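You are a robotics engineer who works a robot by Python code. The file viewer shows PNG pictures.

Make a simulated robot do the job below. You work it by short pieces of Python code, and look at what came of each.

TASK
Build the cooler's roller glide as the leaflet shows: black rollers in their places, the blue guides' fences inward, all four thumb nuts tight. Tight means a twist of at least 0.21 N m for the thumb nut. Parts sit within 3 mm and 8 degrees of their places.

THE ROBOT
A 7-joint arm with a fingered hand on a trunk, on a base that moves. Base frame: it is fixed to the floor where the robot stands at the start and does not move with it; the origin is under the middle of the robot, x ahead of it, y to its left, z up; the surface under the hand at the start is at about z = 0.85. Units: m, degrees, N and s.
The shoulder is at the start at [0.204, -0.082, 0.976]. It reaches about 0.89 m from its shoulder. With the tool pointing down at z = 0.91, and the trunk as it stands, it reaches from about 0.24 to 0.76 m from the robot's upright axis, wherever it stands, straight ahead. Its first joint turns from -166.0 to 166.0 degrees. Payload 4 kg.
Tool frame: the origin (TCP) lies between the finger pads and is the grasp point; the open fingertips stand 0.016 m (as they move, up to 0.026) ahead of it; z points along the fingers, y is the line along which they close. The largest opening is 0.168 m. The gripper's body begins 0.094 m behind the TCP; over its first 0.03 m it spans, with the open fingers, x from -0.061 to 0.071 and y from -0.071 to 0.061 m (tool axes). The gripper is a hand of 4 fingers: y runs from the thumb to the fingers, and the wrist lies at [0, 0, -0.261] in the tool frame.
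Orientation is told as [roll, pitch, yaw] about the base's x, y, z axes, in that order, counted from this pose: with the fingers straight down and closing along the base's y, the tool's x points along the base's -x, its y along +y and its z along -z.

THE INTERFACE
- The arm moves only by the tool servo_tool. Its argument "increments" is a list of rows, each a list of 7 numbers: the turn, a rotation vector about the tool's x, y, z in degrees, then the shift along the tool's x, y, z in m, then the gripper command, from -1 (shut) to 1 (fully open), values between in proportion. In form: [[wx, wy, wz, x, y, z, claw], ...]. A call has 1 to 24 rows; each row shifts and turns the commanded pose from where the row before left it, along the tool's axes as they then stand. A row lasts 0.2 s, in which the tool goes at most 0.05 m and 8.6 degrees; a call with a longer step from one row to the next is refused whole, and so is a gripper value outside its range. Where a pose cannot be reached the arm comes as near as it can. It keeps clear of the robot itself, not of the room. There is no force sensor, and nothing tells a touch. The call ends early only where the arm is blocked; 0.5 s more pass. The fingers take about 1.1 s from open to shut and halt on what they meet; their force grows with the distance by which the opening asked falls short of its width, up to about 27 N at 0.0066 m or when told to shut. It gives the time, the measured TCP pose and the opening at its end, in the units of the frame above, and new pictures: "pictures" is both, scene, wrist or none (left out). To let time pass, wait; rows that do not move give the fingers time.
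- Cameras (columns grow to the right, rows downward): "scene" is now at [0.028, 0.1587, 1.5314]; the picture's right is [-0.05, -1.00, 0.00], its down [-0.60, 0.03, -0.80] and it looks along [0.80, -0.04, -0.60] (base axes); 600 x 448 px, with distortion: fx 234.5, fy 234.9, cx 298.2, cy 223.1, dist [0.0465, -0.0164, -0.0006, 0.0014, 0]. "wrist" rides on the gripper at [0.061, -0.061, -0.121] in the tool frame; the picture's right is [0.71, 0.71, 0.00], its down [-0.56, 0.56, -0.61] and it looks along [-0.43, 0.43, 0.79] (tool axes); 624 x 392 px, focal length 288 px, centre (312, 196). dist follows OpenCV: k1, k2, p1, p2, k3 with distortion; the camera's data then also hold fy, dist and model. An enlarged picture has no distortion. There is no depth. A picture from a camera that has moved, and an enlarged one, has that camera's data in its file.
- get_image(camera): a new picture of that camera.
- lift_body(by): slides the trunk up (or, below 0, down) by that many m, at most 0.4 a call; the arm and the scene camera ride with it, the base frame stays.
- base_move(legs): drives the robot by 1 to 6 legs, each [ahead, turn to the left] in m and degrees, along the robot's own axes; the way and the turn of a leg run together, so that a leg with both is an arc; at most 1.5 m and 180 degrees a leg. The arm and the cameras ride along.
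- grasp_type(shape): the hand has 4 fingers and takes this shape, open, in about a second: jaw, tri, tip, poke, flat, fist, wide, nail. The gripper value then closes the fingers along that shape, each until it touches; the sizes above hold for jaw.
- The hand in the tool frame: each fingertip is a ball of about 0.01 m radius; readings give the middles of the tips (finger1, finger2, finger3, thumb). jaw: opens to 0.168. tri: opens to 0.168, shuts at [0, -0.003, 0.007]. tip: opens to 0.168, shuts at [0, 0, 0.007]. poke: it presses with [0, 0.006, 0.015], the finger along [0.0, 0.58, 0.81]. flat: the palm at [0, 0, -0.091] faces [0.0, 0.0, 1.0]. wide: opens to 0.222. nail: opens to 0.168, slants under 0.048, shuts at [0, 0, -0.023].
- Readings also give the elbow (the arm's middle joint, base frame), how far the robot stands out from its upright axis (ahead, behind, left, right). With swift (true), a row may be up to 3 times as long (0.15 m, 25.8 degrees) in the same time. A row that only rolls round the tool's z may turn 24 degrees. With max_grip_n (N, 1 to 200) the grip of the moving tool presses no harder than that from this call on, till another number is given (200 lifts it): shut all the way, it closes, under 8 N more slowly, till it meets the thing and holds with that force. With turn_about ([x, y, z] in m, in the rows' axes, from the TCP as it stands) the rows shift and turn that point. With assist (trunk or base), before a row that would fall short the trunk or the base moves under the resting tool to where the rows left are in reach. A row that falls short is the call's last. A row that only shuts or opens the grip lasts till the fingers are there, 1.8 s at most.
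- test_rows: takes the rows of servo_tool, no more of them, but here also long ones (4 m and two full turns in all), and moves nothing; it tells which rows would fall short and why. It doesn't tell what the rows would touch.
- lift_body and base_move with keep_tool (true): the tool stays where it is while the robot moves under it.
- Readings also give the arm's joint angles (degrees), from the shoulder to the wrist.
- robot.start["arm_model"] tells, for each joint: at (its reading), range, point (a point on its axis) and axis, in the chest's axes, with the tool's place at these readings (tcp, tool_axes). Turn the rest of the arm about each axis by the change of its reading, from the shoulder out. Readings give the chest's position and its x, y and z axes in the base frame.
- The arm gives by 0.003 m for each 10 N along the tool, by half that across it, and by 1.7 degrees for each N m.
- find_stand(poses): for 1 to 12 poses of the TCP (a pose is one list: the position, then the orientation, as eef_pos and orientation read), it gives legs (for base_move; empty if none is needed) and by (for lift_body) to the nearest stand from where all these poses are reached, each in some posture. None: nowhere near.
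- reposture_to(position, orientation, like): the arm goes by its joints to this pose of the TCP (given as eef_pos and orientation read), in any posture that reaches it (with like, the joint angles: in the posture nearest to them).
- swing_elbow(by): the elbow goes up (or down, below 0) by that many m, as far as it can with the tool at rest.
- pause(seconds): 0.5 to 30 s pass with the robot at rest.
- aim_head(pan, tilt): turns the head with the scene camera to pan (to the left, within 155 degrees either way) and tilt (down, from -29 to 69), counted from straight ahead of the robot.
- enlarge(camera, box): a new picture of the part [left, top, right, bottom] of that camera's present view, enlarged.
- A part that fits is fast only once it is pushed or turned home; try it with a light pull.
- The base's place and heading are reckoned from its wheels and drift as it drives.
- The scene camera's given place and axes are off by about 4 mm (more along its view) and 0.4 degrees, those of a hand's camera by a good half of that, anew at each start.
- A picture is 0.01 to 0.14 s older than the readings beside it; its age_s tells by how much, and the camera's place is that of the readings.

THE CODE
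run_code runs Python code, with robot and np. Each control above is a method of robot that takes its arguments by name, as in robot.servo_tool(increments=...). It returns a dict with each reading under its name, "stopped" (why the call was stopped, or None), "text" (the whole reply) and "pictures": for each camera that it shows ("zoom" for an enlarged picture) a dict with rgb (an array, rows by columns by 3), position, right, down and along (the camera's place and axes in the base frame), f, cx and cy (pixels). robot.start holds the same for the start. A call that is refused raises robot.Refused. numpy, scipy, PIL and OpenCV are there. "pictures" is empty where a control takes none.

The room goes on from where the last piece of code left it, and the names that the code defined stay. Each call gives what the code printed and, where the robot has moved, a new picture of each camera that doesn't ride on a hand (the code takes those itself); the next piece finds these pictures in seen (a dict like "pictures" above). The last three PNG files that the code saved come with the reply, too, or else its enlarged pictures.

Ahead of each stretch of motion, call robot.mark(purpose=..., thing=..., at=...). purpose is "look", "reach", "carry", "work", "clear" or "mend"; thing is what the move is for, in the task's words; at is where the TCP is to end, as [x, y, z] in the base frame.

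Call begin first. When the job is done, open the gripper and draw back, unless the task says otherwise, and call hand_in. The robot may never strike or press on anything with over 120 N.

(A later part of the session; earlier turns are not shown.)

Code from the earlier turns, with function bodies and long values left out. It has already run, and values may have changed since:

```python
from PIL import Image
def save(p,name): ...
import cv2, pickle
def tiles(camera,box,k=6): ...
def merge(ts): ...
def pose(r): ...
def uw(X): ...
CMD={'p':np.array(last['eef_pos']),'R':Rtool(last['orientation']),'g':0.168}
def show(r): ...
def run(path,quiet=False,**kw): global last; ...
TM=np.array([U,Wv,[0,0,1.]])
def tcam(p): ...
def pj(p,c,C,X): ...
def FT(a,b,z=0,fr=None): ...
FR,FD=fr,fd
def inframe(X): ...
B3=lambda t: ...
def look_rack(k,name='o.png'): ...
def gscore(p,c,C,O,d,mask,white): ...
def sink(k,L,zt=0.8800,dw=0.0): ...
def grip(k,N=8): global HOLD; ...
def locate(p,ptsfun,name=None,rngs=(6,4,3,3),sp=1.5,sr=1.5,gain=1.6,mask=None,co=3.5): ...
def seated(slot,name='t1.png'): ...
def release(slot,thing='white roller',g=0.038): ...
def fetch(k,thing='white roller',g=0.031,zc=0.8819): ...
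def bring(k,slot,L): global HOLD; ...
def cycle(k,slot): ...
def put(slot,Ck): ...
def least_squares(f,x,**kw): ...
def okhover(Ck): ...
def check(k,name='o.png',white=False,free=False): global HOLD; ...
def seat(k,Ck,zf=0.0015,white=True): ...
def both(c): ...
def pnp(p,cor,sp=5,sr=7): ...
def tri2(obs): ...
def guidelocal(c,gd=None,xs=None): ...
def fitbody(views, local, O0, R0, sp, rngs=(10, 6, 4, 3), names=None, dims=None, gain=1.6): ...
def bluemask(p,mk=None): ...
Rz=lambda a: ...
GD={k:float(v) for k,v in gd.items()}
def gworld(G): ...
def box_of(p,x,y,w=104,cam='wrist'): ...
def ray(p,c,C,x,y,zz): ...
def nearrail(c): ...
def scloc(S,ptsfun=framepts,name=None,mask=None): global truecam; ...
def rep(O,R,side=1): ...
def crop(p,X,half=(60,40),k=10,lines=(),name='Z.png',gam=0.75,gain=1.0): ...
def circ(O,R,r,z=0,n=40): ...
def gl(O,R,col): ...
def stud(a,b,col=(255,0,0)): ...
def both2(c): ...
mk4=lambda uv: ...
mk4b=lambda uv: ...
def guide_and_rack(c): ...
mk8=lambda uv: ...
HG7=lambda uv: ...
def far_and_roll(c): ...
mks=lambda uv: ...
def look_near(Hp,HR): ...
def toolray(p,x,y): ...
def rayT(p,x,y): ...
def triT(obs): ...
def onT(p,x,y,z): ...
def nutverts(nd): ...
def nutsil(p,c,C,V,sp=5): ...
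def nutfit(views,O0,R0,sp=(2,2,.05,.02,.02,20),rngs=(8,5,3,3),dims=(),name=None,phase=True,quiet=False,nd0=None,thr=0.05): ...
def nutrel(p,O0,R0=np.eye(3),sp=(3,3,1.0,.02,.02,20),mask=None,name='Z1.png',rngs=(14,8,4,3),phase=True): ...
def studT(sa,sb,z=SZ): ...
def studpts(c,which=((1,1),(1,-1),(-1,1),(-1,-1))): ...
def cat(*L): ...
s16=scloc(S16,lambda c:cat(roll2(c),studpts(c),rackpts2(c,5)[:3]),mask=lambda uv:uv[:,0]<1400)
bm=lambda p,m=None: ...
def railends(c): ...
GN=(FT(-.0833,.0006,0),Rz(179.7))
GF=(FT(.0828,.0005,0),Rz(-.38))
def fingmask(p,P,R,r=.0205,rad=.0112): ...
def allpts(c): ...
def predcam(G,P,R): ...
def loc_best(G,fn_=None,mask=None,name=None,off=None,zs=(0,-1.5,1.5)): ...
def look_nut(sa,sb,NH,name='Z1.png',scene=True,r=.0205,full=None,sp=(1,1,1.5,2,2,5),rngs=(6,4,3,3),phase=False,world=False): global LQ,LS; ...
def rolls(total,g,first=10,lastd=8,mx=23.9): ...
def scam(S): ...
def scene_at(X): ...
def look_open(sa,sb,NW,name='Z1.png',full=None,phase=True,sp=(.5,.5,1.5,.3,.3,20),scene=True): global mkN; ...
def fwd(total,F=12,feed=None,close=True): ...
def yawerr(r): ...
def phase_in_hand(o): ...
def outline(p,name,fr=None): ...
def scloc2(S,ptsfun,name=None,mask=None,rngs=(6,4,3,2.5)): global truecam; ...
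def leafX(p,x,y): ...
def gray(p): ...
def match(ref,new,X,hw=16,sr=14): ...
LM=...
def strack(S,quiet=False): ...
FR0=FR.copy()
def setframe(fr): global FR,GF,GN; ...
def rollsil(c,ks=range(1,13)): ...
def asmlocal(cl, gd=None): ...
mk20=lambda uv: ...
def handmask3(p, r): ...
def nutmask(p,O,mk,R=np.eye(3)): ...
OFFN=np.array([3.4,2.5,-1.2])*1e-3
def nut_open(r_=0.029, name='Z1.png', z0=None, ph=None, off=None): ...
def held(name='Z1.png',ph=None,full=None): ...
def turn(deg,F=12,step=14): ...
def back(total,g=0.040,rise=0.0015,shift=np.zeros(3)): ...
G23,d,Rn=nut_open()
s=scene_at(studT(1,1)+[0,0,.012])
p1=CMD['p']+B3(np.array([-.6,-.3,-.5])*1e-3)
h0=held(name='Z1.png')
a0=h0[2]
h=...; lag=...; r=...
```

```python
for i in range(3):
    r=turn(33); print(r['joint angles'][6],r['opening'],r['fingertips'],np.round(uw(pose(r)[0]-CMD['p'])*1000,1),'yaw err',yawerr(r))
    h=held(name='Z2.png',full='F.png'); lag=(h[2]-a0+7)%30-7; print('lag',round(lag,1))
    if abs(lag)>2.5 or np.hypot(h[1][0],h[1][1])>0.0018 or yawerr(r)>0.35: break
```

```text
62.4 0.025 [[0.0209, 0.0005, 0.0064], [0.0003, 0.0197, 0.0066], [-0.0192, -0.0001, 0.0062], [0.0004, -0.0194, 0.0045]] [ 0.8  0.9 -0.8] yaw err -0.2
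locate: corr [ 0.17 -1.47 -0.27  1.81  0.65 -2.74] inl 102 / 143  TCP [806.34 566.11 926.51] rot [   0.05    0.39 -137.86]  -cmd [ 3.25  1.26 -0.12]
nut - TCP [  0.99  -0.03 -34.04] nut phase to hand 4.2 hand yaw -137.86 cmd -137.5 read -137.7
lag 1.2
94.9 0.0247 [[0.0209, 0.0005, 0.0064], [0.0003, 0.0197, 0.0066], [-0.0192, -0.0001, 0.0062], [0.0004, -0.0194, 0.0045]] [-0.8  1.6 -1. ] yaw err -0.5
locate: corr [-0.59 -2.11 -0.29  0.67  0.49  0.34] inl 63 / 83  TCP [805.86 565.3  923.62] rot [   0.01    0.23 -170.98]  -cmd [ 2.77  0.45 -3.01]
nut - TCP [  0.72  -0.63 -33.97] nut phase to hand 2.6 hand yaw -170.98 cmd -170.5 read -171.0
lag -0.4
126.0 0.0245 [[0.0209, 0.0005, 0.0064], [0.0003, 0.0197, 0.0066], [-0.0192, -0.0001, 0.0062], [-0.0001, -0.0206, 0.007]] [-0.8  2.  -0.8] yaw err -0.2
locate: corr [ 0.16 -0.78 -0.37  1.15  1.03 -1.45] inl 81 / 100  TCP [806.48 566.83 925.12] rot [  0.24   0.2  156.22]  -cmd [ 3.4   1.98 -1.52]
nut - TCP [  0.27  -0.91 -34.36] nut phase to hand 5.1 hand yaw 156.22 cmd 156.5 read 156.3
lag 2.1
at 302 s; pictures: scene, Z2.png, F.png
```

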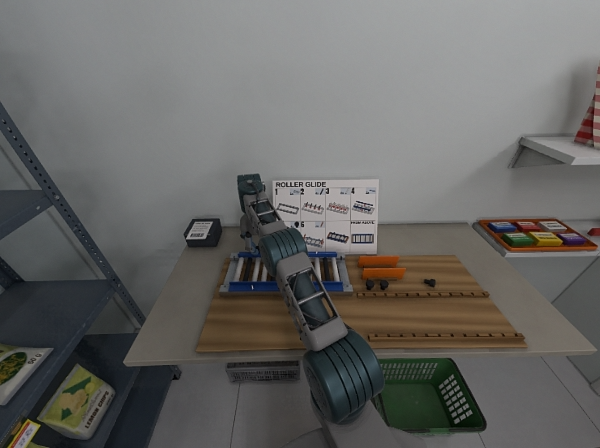

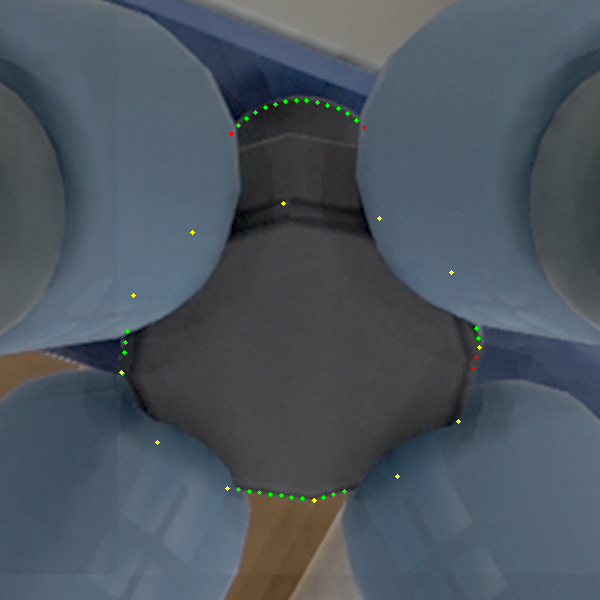

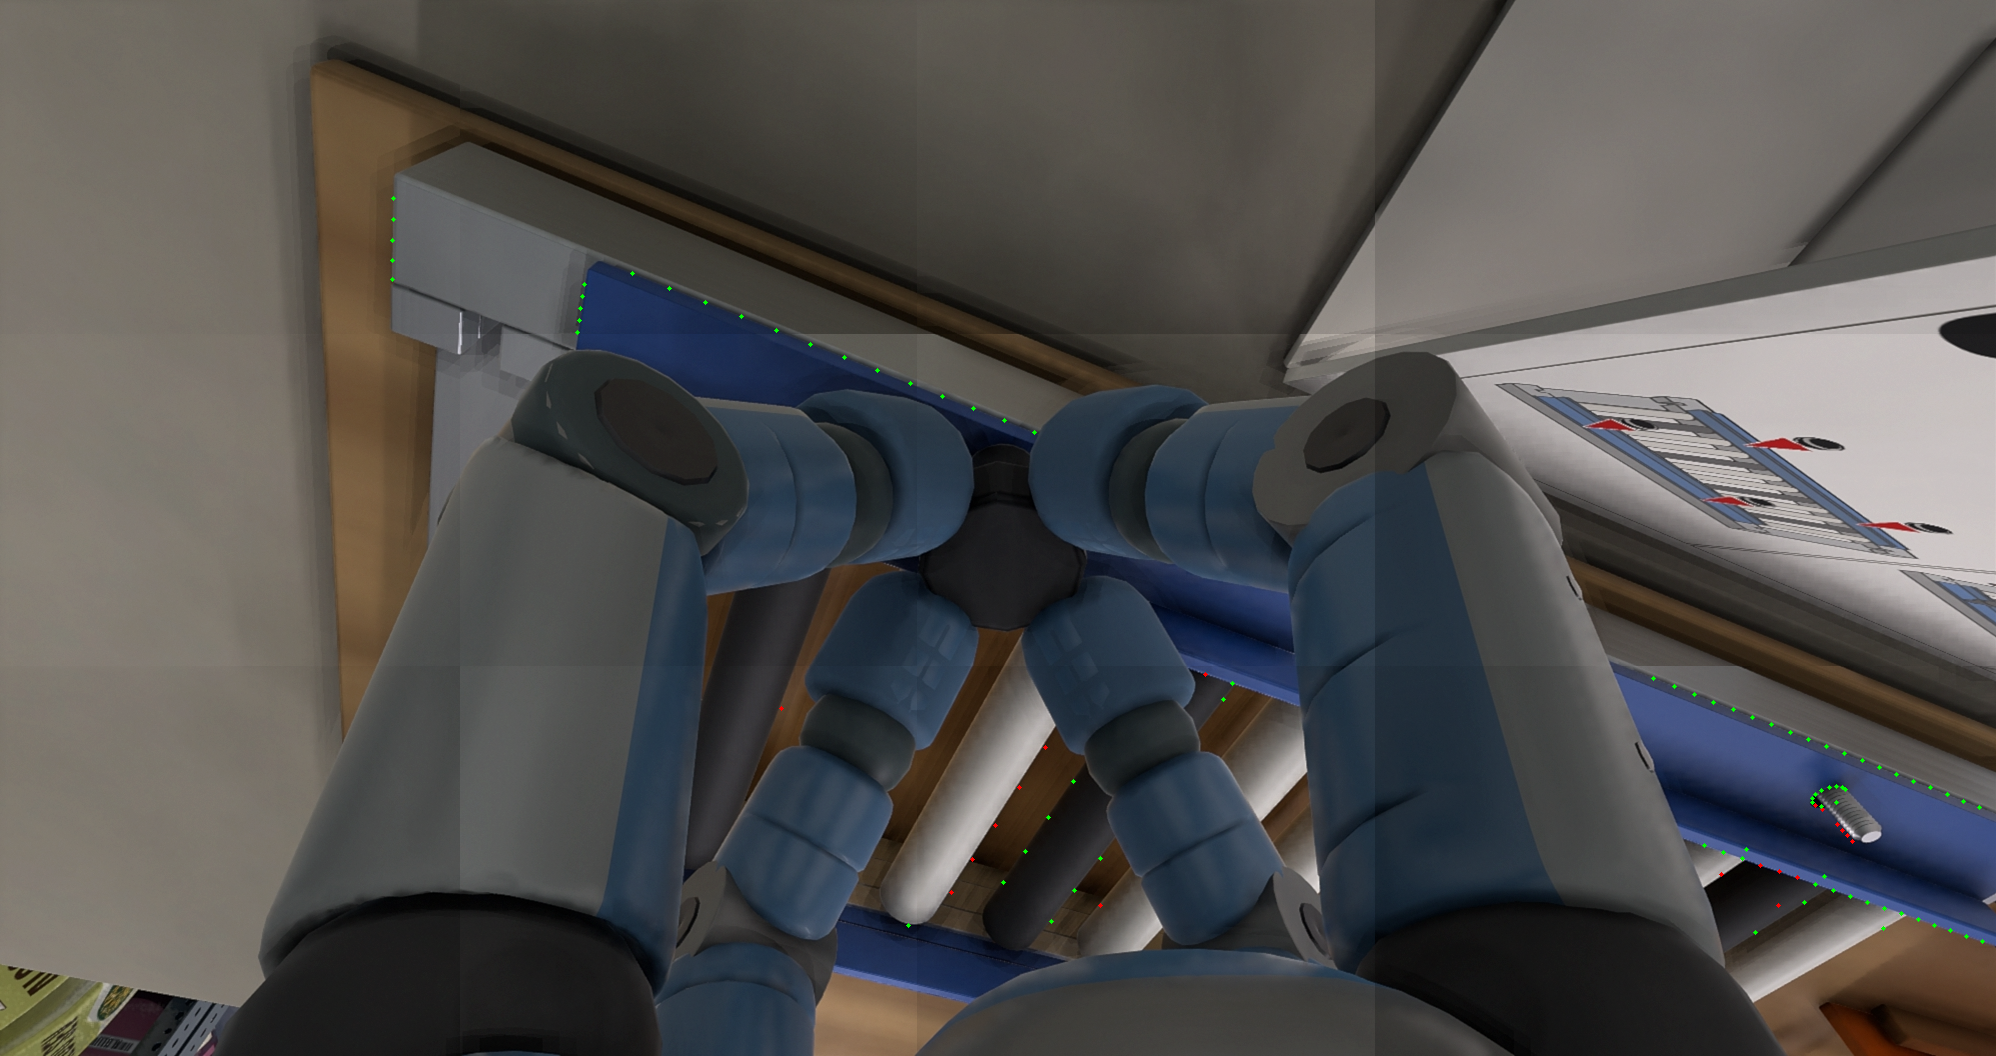

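```python
r=back(244); show(r)
G24,d,Rn=nut_open()
S21=merge(tiles('scene',[205,205,500,315])); s21=strack(S21); save(S21,'S21.png')
Of,Rf=fitbody([(s21,mk20)],lambda cl,gd=None:asmlocal(cl),FT(0,0,0),Rz(np.degrees(FR[2])),[3,3,.03,.01,.01,1],rngs=(6,4,4))
w24,P,R=loc_best(G24,mask=nutmask(predcam(G24,TM@CMD['p']+OFFN,TM@CMD['R']),TM@CMD['p']+OFFN+d,handmask3(G24,.029)),name='F.png')
crop(s21,studT(1,1)+[0,.02,0],half=(90,50),k=9,name='Z2.png',gam=.6);
```

```text
t 305.4 uwz [804.9 565.1 926. ] rot(u,w,z) [ 0.05 -0.22 40.4 ] err mm [ 1.8  0.2 -0.6] deg [ 0.05 -0.22 -0.1 ] open 0.0399 stop None
   q [-9.3, -18.6, 66.1, 18.6, 0.0, 95.1, -101.4] tips [[0.0286, -0.0002, 0.0066], [-0.0002, 0.029, 0.0075], [-0.0297, -0.0005, 0.0066], [0.0004, -0.0303, 0.0059]] chest z 1.0522
nut: O [805.23 569.44 890.19] axis [0.003 0.004 1.   ] shift [-1.26  2.09 -1.75 -0.25  0.17 -4.22] sd [0.09 0.15 0.24 0.22 0.21 0.84] inl [(84, 96)] sc 0.57
nut - TCP [ -1.26   2.09 -35.25] phase -4.2
scene track 14 [ 0.05 -0.72 -0.14 -0.23 -0.1   0.99] rms 2.2
fit: shift [-0.05  0.06 -0.    0.    0.   -0.03] sd [0.11 0.11 0.03 0.01 0.01 0.04] inl [(215, 246)]
locate: corr [ 0.28 -3.59  0.98  1.7  -1.93  1.08] inl 86 / 110  TCP [806.91 563.98 926.57] rot [ 0.15 -0.33 40.46]  -cmd [ 3.82 -0.88 -0.06]
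at 305 s; pictures: scene, S21.png, F.png, Z2.png
```

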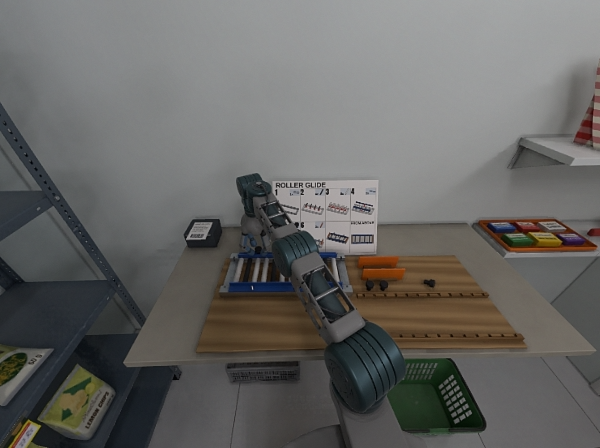

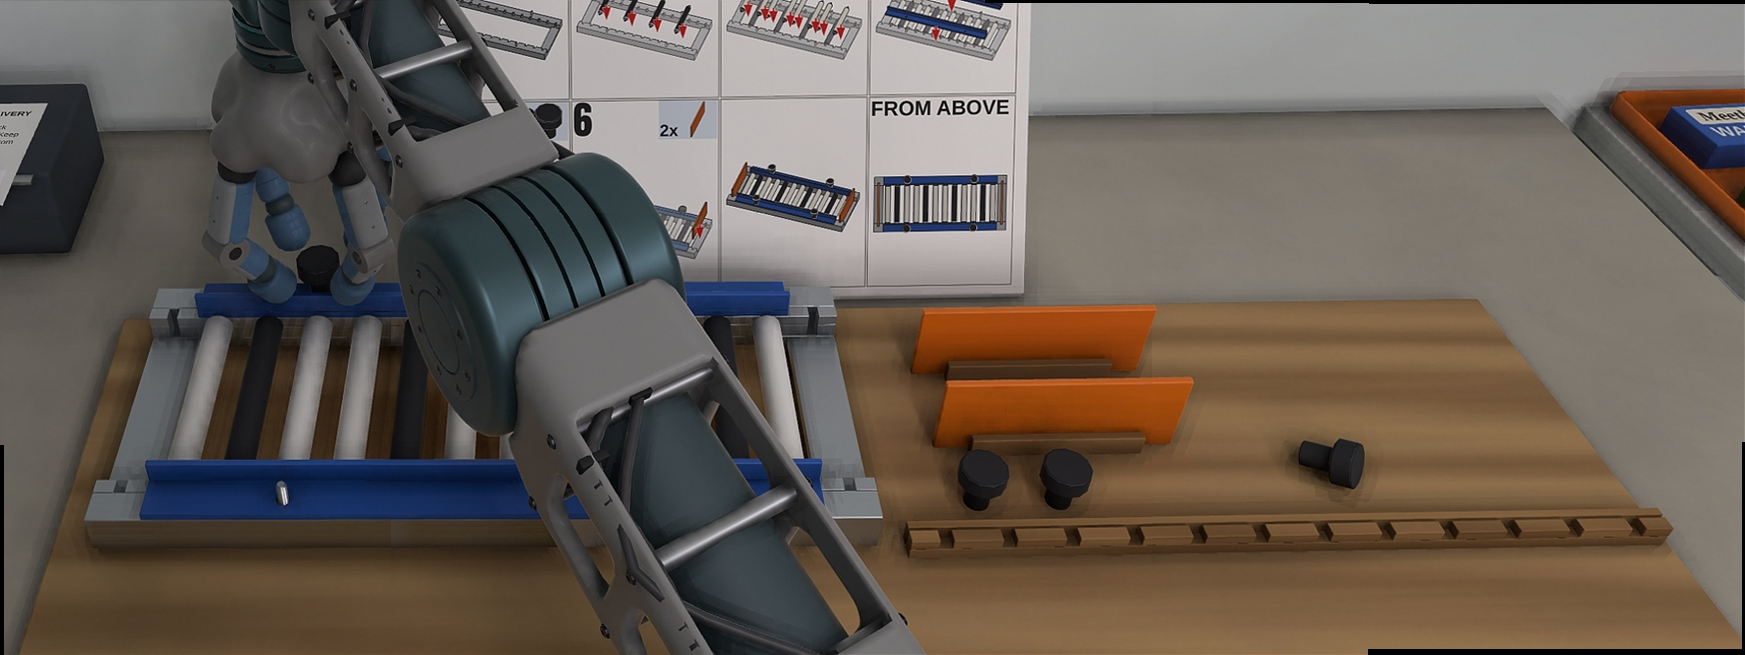

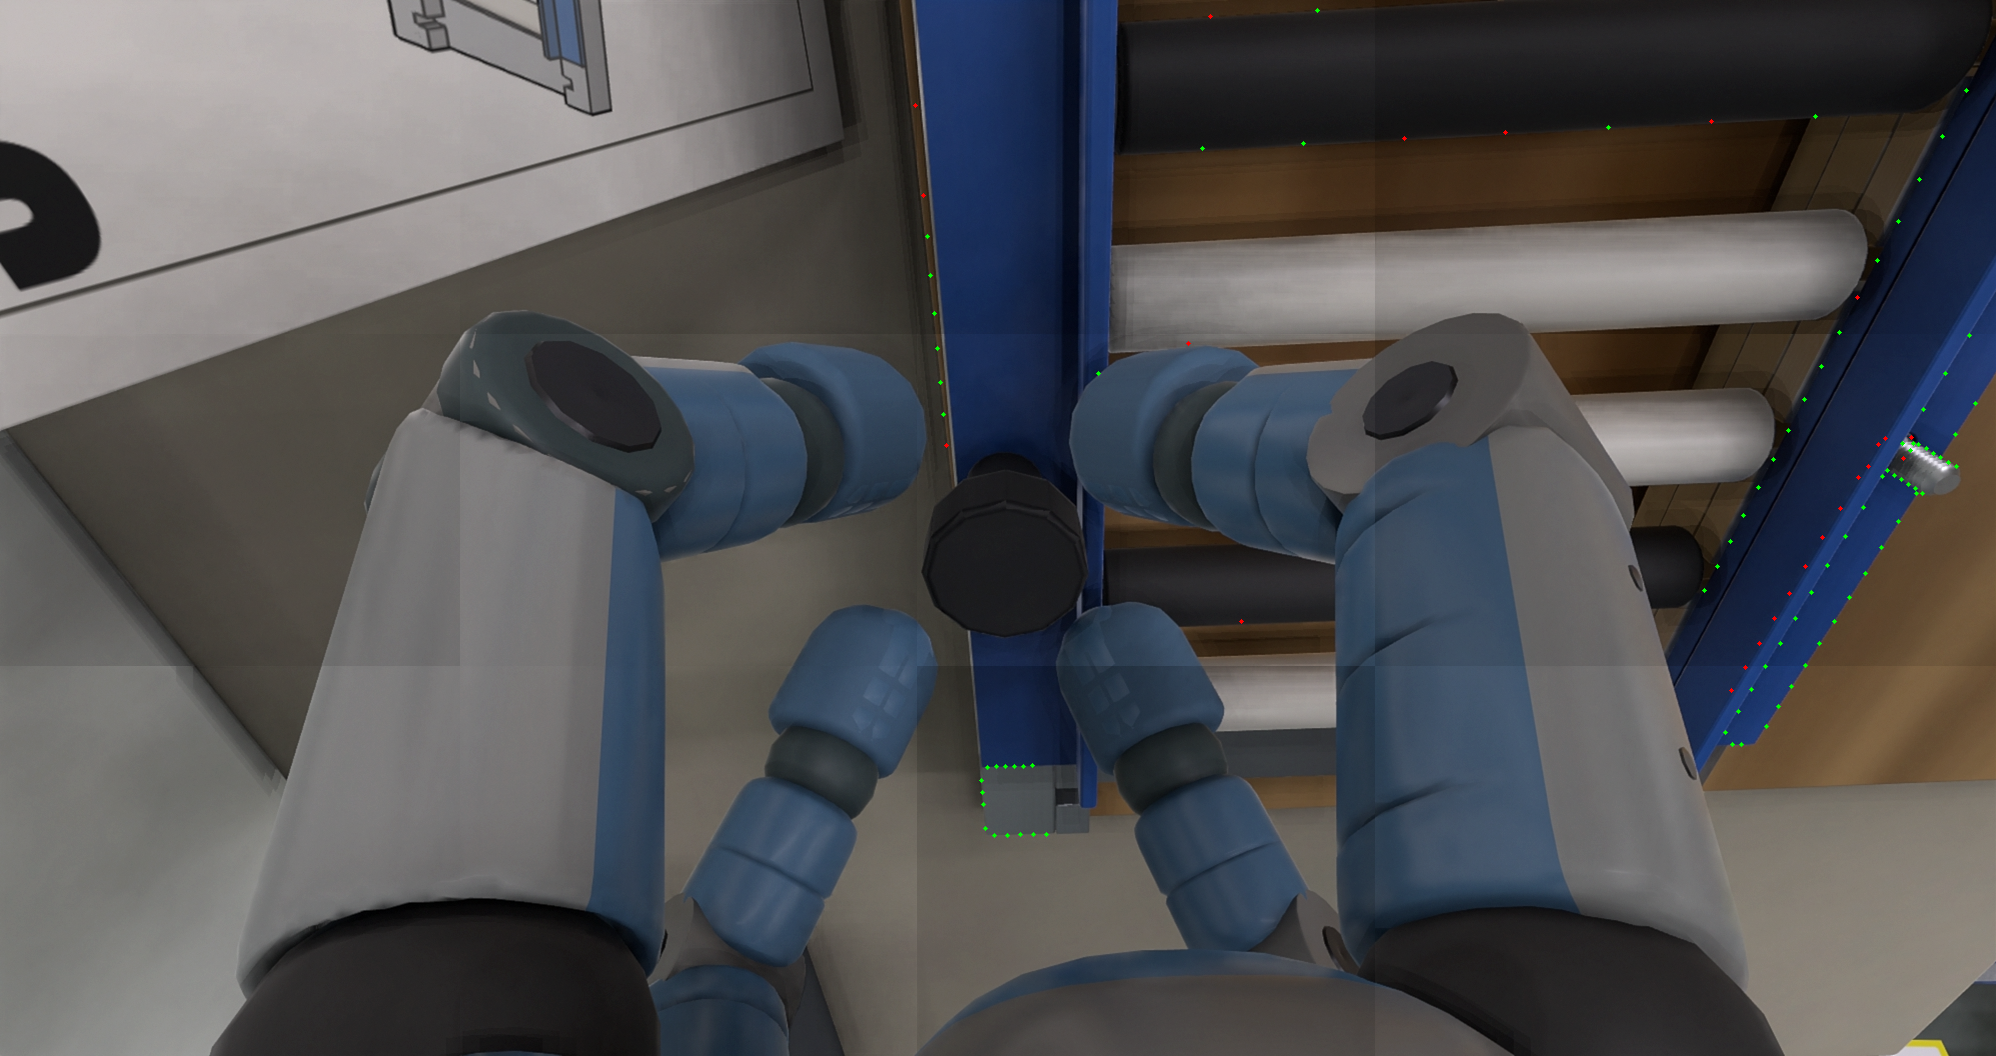

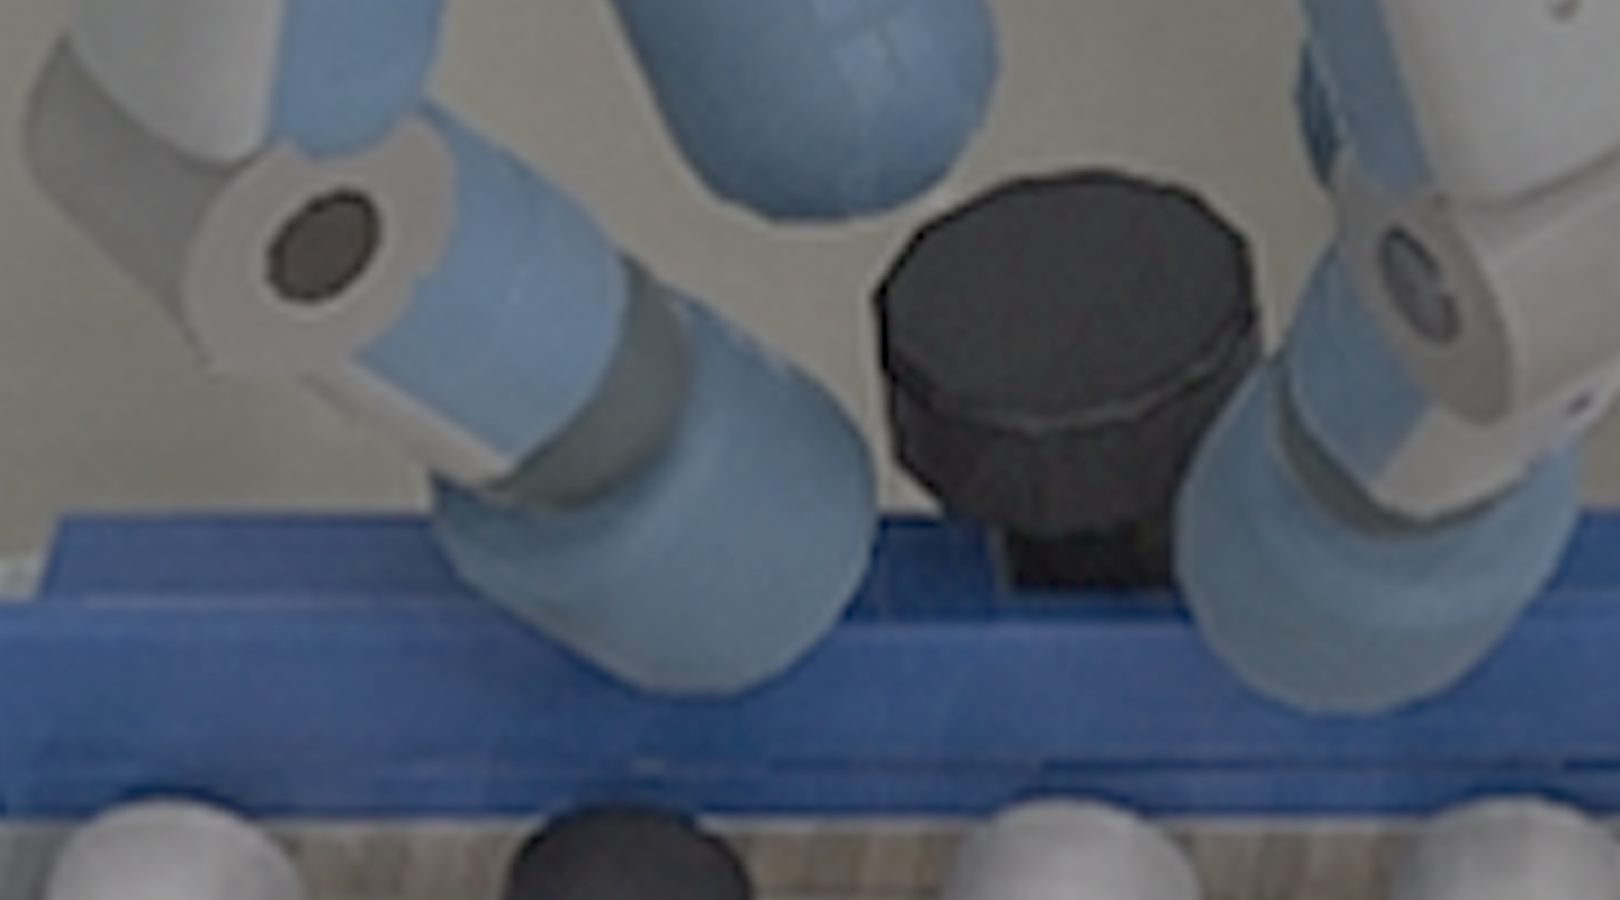

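```python
mk24=nutmask(predcam(G24,TM@CMD['p']+OFFN,TM@CMD['R']),TM@CMD['p']+OFFN+d,handmask3(G24,.029))
w24,P,R=loc_best(G24,fn_=lambda c:cat(rollsil(c),studpts(c),railends(c),gworld(GN)(c)),mask=mk24)
mk21=lambda uv:((uv[:,0]<225)|(uv[:,0]>690))&(uv[:,1]<330)
g=fitbody([(w24,bluemask(w24,lambda uv:mk24(uv)&(uv[:,0]<1150))),(s21,bluemask(s21,mk21))],guidelocal,GF[0],GF[1],[1,.6,.2,.03,.03,.3],rngs=(8,5,3,3))
for e in (1,-1): print(np.round(inframe(g[0]+g[1]@[0,e*GD['hy'],0])*1000,2))
On,Rn=nutfit([(w24,handmask3(G24,.029)),(s21,fingmask(s21,P,R,r=.029,rad=.0098))],P+d,Rn,sp=(.7,.7,1.5,.3,.3,20),name='Z1.png',thr=.04,phase=False)
print('nut - stud',np.round((On-studT(1,1,.0044))*1000,2))
On2,Rn2=nutfit([(s21,fingmask(s21,P,R,r=.029,rad=.0098))],studT(1,1,.0044),Rn,sp=(.05,1,1.5,.1,.1,20),thr=.04,phase=False)
```

```text
locate: corr [ 0.59 -1.46  0.62  1.15  0.22  0.9 ] inl 59 / 82  TCP [806.97 566.04 926.16] rot [ 0.12 -0.2  40.45]  -cmd [ 3.89  1.19 -0.48]
fit: shift [-0.62 -0.28 -0.23 -0.   -0.    0.16] sd [0.08 0.23 0.16 0.03 0.03 0.06] inl [(9, 15), (52, 56)]
[ 82.02 112.4   -0.23]
[  82.34 -112.     -0.23]
nut: O [805.67 568.17 890.85] axis [0.005 0.006 1.   ] shift [-0.04  0.04 -0.07 -0.07  0.1   0.39] sd [0.09 0.13 0.2  0.21 0.21 0.84] inl [(85, 98), (9, 21)] sc 0.8
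nut - stud [-0.16  2.35 -0.13]
nut: O [805.83 566.05 890.66] axis [0.005 0.006 1.   ] shift [-0.    0.24 -0.31 -0.   -0.   -1.44] sd [0.05 0.18 0.26 0.1  0.1  3.43] inl [(29, 32)] sc 0.24
at 305 s; pictures: Z1.png
```

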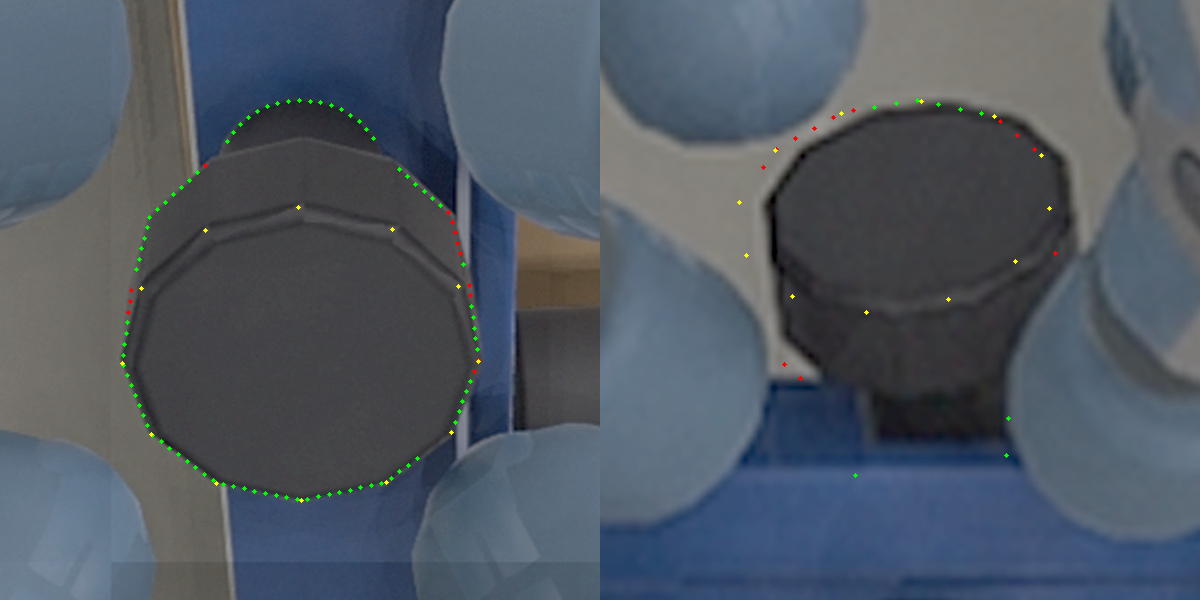

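```python
def match2(ref,Xr,new,Xn,hw=12,sr=10):
    a=pj(ref,*tcam(ref),Xr); b=pj(new,*tcam(new),Xn); A,B=ref.setdefault('gr',gray(ref)),new.setdefault('gr',gray(new))
    if min(b)<hw+sr or b[0]>B.shape[1]-hw-sr or b[1]>B.shape[0]-hw-sr: return None,0
    T=cv2.getRectSubPix(A,(2*hw+1,2*hw+1),tuple(map(float,a))); I=cv2.getRectSubPix(B,(2*(hw+sr)+1,2*(hw+sr)+1),tuple(map(float,b)))
    m=cv2.matchTemplate(I,T,cv2.TM_CCOEFF_NORMED); _,v,_,(i,j)=cv2.minMaxLoc(m)
    if not(0<i<2*sr and 0<j<2*sr): return None,0
    sub=lambda l,c_,r_:0.5*(l-r_)/(l-2*c_+r_)
    return b+[i-sr+sub(*m[j,i-1:i+2]),j-sr+sub(*m[j-1:j+2,i])],v
FLM=[(sa*.070,sb*.2095,0) for sa in (1,-1) for sb in (1,-1)]+[(sa*.088,sb*.217,0) for sa in (1,-1) for sb in (1,-1)]
def ftrack(s,upd=True,sr=10,quiet=False):
    Q=[];L=[]
    for l in FLM:
        q,v=match2(s16,FT(*l,fr=FR0),s,FT(*l),hw=13,sr=sr)
        if q is not None and v>0.9: Q.append(q); L.append(l)
    if len(L)<2: print('frame not tracked',len(L)); return None
    Q=np.array(Q); un=lambda x:FR+[x[0]*1e-3,x[1]*1e-3,x[2]*1e-3,0]
    res=lambda x:(pj(s,*tcam(s),np.array([FT(*l,fr=un(x)) for l in L]))-Q)
    z=least_squares(lambda x:np.r_[res(x).ravel()/.3,x/[10,10,8]],np.zeros(3),loss='soft_l1'); fr=un(z.x)
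    if not quiet: print('frame',len(L),'corr',np.round(z.x,2),'res',np.round(np.abs(res(z.x)).max(),2),'->',np.round(fr[:2]*1000,2),round(np.degrees(fr[2]),2))
    if upd: setframe(fr)
    return fr
for ref,P_ in LM:
    q,v=match(ref,s21,P_); print(None if q is None else np.round(q-pj(s21,*tcam(s21),P_),2),round(v,3),end=' | ')
print()
ftrack(s21)
On2,Rn2=nutfit([(s21,fingmask(s21,P,R,r=.029,rad=.0098))],studT(1,1,.0044),Rn,sp=(.05,1,1.5,.1,.1,20),thr=.04,phase=False); print((On2-studT(1,1,0))*1000)
```

```text
[0.36 2.28] 0.997 | [0.13 0.2 ] 0.991 | [-0.03  0.47] 0.986 | [-0.14  0.45] 0.986 | None 0 | [-0.1  -0.08] 0.993 | [1.99 2.  ] 0.996 | [-0.04 -0.16] 0.991 | [ 0.03 -0.24] 0.987 | [-0.18 -0.08] 0.995 | [-0.41 -0.43] 0.975 | [0.02 0.05] 0.997 | None 0 | None 0 | None 0 | [-0.29 -0.17] 0.989 | [ 0.33 -9.73] 0.977 | [0.04 0.22] 0.998 | 
frame 7 corr [0.09 0.27 1.77] res 0.88 -> [720.1  456.43] -1.56
nut: O [805.73 566.05 890.76] axis [0.005 0.006 1.   ] shift [ 0.   -0.18 -0.22 -0.   -0.   -1.12] sd [0.05 0.18 0.26 0.1  0.1  3.26] inl [(30, 33)] sc 0.24
[ 0.     -0.1842  4.1802]
at 305 s; pictures: none, as the robot has not moved
```

```python
LM=[l for i,l in enumerate(LM) if i not in (0,6,16)]
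def nutz_scene(s,sa,sb,mk,ph=0,name=None):
    # camera nudged so that the nearest frame corners fit; then the nut's height on the stud's axis
    D=[]
    for l in FLM:
        if l[1]*sb>0:
            q,v=match2(s16,FT(*l,fr=FR0),s,FT(*l),hw=13,sr=10)
            if q is not None and v>0.9: D.append((l[0],q-pj(s,*tcam(s),FT(*l))))
    dd=np.array([x[1] for x in D if x[0]*sa>0] or [x[1] for x in D]).mean(0); t=dict(s); t['cx']=s['cx']+dd[0]; t['cy']=s['cy']+dd[1]
    O,Rn=nutfit([(t,mk)],studT(sa,sb,.0046),Rz(ph),sp=(.02,1,1.5,.02,.02,20),thr=.04,name=name,rngs=(8,6,5,5))
    print('shift px',np.round(dd,2),len(D),'stem over rail',round((O[2]-FR[3])*1000,2)); return O
print(s['rgb'].shape)
c0=pj(s,*tcam(s),studT(1,1,.034))
nutz_scene(s,1,1,lambda uv:(uv[:,1]<c0[1]+4)&(uv[:,0]>c0[0]-8),name='Z1.png')
c1=pj(s21,*tcam(s21),studT(1,1,.034))
nutz_scene(s21,1,1,lambda uv:(uv[:,1]<c1[1]+4)&(uv[:,0]>c1[0]-8),name='Z2.png')
```

```text
(447, 600, 3)
nut: O [805.73 565.93 891.12] axis [ 0. -0.  1.] shift [ 0.   -0.31 -0.06  0.    0.    6.79] sd [ 0.02  0.47  0.53  0.02  0.02 10.  ] inl [(14, 14)] sc 0.08
shift px [-0.13 -0.34] 2 stem over rail 4.54
nut: O [805.73 566.   890.9 ] axis [-0. -0.  1.] shift [-0.   -0.23 -0.27  0.   -0.   -5.63] sd [0.02 0.58 0.54 0.02 0.02 9.46] inl [(13, 13)] sc 0.03
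shift px [-0.44  0.07] 4 stem over rail 4.33
at 305 s; pictures: Z1.png, Z2.png
```

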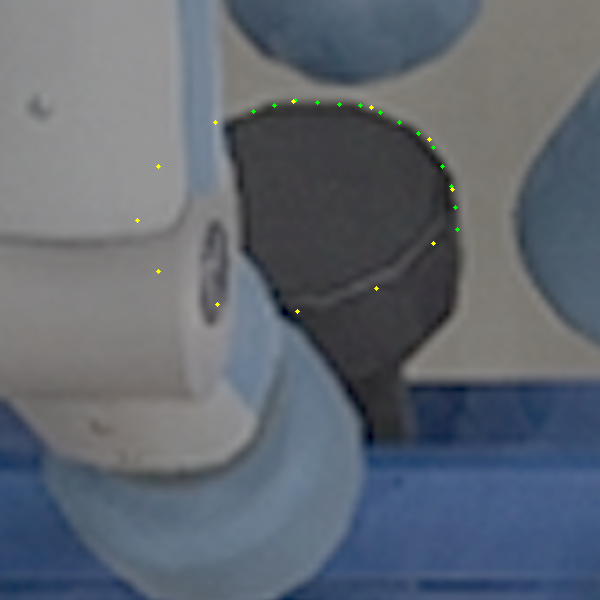

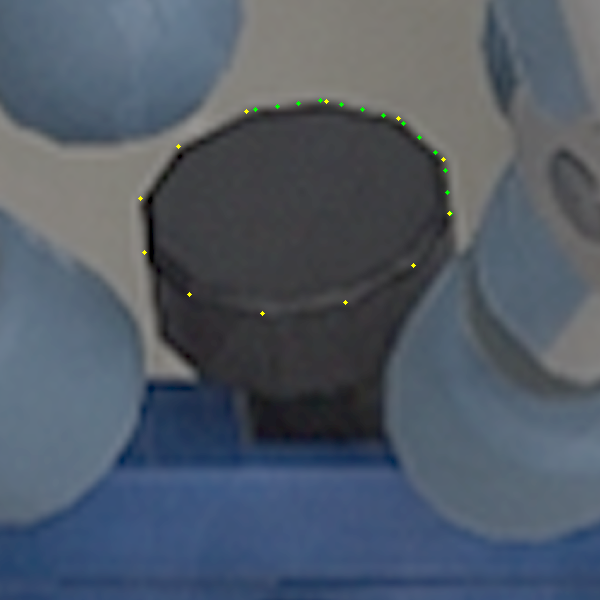

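```python
p1=CMD['p']+B3(np.array([-1.1,1.7,-1.4])*1e-3)
r=run([((p1+CMD['p'])/2,CMD['R'],0.040),(p1,CMD['R'],0.040),(p1,CMD['R'],0.040)],quiet=True)
G25,d,Rn=nut_open(name=None,ph=-4)
assert np.hypot(d[0],d[1])<0.0014
r=run([(p1,CMD['R'],0.0),(p1,CMD['R'],0.0)],max_grip_n=12)
sA=scene_at(studT(1,1)+[0,0,.012]); hA=held(name=None,ph=-4)
r=run([(p1+[0,0,dz],CMD['R'],0.0) for dz in (0.001,0.002,0.0025)],max_grip_n=12)
sB=scene_at(studT(1,1)+[0,0,.012]); hB=held(name=None,ph=-4)
ims=[crop(x,studT(1,1)+[0,.03,0],half=(110,45),k=7,name=None,gam=.6) for x in (sA,sB)]
Image.fromarray(np.vstack(ims)).save('Z1.png')
for nm,X in (('nut',studT(1,1,.034)+[.012,0,0]),('guide end',FT(.075,.188,.012)),('rail end',FT(.070,.2095,0)),('near stud',studT(-1,1))):
    q,v=match2(sA,X,sB,X,hw=8,sr=8); print(nm,None if q is None else np.round(q-pj(sB,*tcam(sB),X),2),round(v,2))
```

```text
nut: O [805.34 568.83 890.23] axis [0.003 0.005 1.   ] shift [-0.05 -0.22 -0.31 -0.28  0.2   0.35] sd [0.09 0.15 0.22 0.22 0.21 0.79] inl [(87, 101)] sc 0.6
nut - TCP [ -0.05  -0.22 -33.81] phase -3.6
t 307.8 uwz [804.2 566.9 925.2] rot(u,w,z) [-0.01 -0.14 40.2 ] err mm [ 2.2  0.3 -0. ] deg [-0.01 -0.14 -0.3 ] open 0.0253 stop None
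   q [-9.1, -19.2, 66.1, 18.8, 0.5, 94.9, -101.2] tips [[0.021, 0.0003, 0.0057], [-0.0001, 0.0189, 0.0075], [-0.021, 0.0005, 0.0068], [-0.0005, -0.0201, 0.0063]] chest z 1.0522
locate: corr [ 1.08 -2.26  1.06  1.03 -0.67  1.99] inl 94 / 132  TCP [806.38 566.93 925.19] rot [ 0.05 -0.18 40.31]  -cmd [ 4.4   0.38 -0.05]
nut - TCP [  0.05  -0.77 -33.21] nut phase to hand 0.1 hand yaw 40.31 cmd 40.5 read 40.2
t 308.9 uwz [804.1 566.8 925.6] rot(u,w,z) [-0.08 -0.06 40.2 ] err mm [ 2.2  0.2 -2.1] deg [-0.08 -0.06 -0.3 ] open 0.0244 stop None
   q [-9.2, -19.1, 66.1, 18.9, 0.5, 95.0, -101.2] tips [[0.0199, -0.0002, 0.0061], [-0.0001, 0.0189, 0.0075], [-0.021, 0.0005, 0.0068], [-0.0005, -0.0201, 0.0063]] chest z 1.0521
locate: corr [ 1.09 -2.22  0.5   0.51 -0.85  2.79] inl 97 / 139  TCP [806.34 566.92 925.59] rot [-0.05 -0.11 40.36]  -cmd [ 4.35  0.37 -2.15]
nut - TCP [  0.11  -0.64 -33.53] nut phase to hand 0.4 hand yaw 40.36 cmd 40.5 read 40.2
nut [0.08 0.01] 1.0
guide end [-0.01  0.19] 1.0
rail end [-0.05 -0.05] 1.0
near stud None 0
at 309 s; pictures: scene, Z1.png
```

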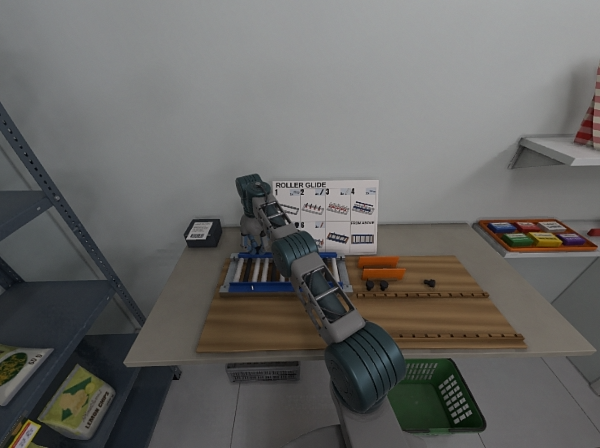

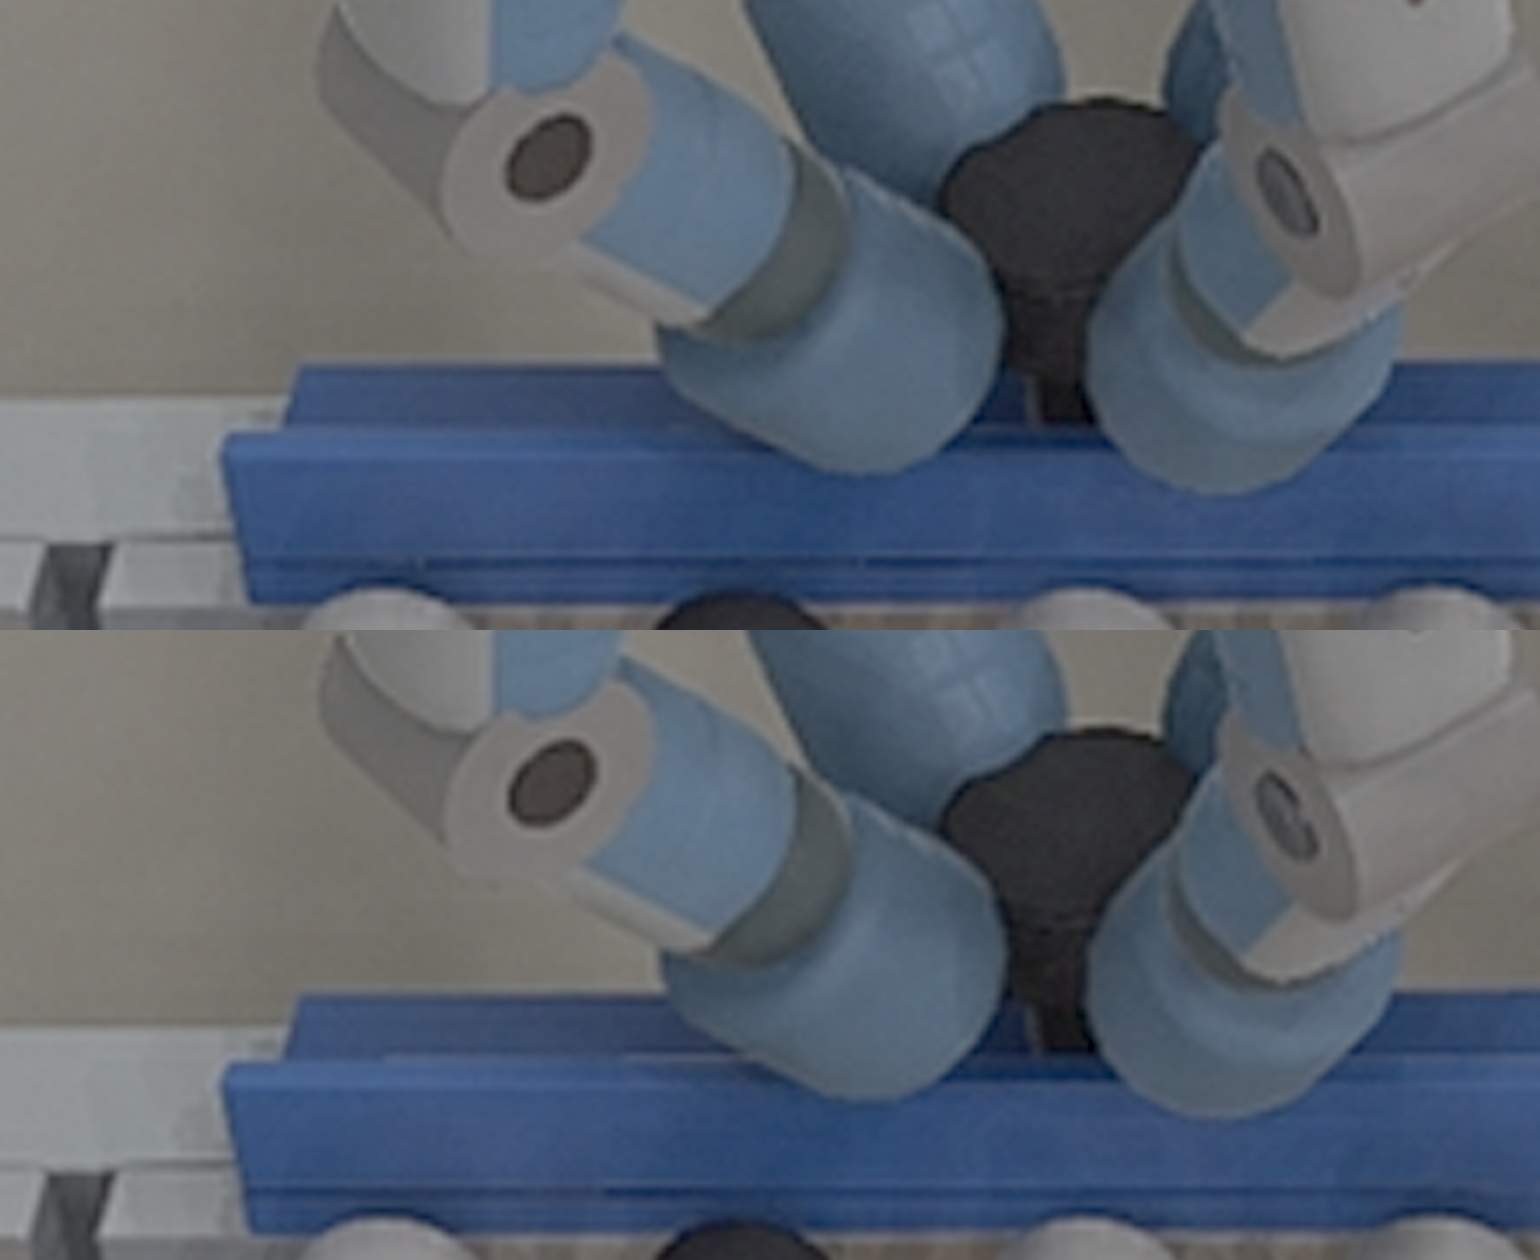

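```python
r=run([(p1+[0,0,dz],CMD['R'],0.0) for dz in (0.001,-0.0002)],quiet=True,max_grip_n=12)
a0=hA[2]
for i in range(4):
    r=turn(45); print(r['joint angles'][6],r['opening'],r['fingertips'],np.round(uw(pose(r)[0]-CMD['p'])*1000,1),'yaw err',yawerr(r))
    h=held(name='Z2.png',full='F.png'); lag=(h[2]-a0+7)%30-7; print('lag',round(lag,1))
    if i%2:
        sC=scene_at(studT(1,1)+[0,0,.012])
        for nm,X in (('nut',studT(1,1,.034)+[.012,0,0]),('guide end',FT(.075,.188,.012)),('rail end',FT(.070,.2095,0))):
            q,v=match2(sA,X,sC,X,hw=8,sr=8); print('  ',nm,None if q is None else np.round(q-pj(sC,*tcam(sC),X),2),round(v,2))
    if abs(lag)>5 or np.hypot(h[1][0],h[1][1])>0.0018 or yawerr(r)>0.35: break
```

```text
-58.9 0.0249 [[0.0199, -0.0002, 0.0061], [0.0003, 0.0186, 0.0066], [-0.021, 0.0005, 0.0068], [0.0001, -0.0209, 0.0045]] [3.2 0.7 0.1] yaw err 0.3
locate: corr [ 1.71  0.13  0.3   1.24  0.44 -0.73] inl 50 / 71  TCP [807.08 569.28 925.68] rot [ 0.28  0.11 -4.24]  -cmd [5.09 2.73 0.64]
nut - TCP [ -0.12  -0.2  -33.43] nut phase to hand 2.1 hand yaw -4.24 cmd -4.5 read -4.2
lag 1.9
-21.9 0.0253 [[0.0194, 0.0003, 0.0059], [-0.0001, 0.0182, 0.006], [-0.0205, 0.0008, 0.007], [0.0001, -0.0222, 0.0057]] [2.5 1.4 2.4] yaw err 0.4
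locate: corr [ 2.36 -1.77 -0.33 -0.24 -1.06 -0.63] inl 72 / 108  TCP [807.87 567.19 923.59] rot [  0.13  -0.07 -49.14]  -cmd [ 5.88  0.64 -1.44]
nut - TCP [ -0.2   -1.69 -33.77] nut phase to hand 28.2 hand yaw -49.14 cmd -49.5 read -49.1
lag -2.0
   nut [-0.21 -0.1 ] 0.98
   guide end [ 0.35 -0.  ] 0.99
   rail end [ 0.3  -0.16] 0.99
at 312 s; pictures: scene, Z2.png, F.png
```

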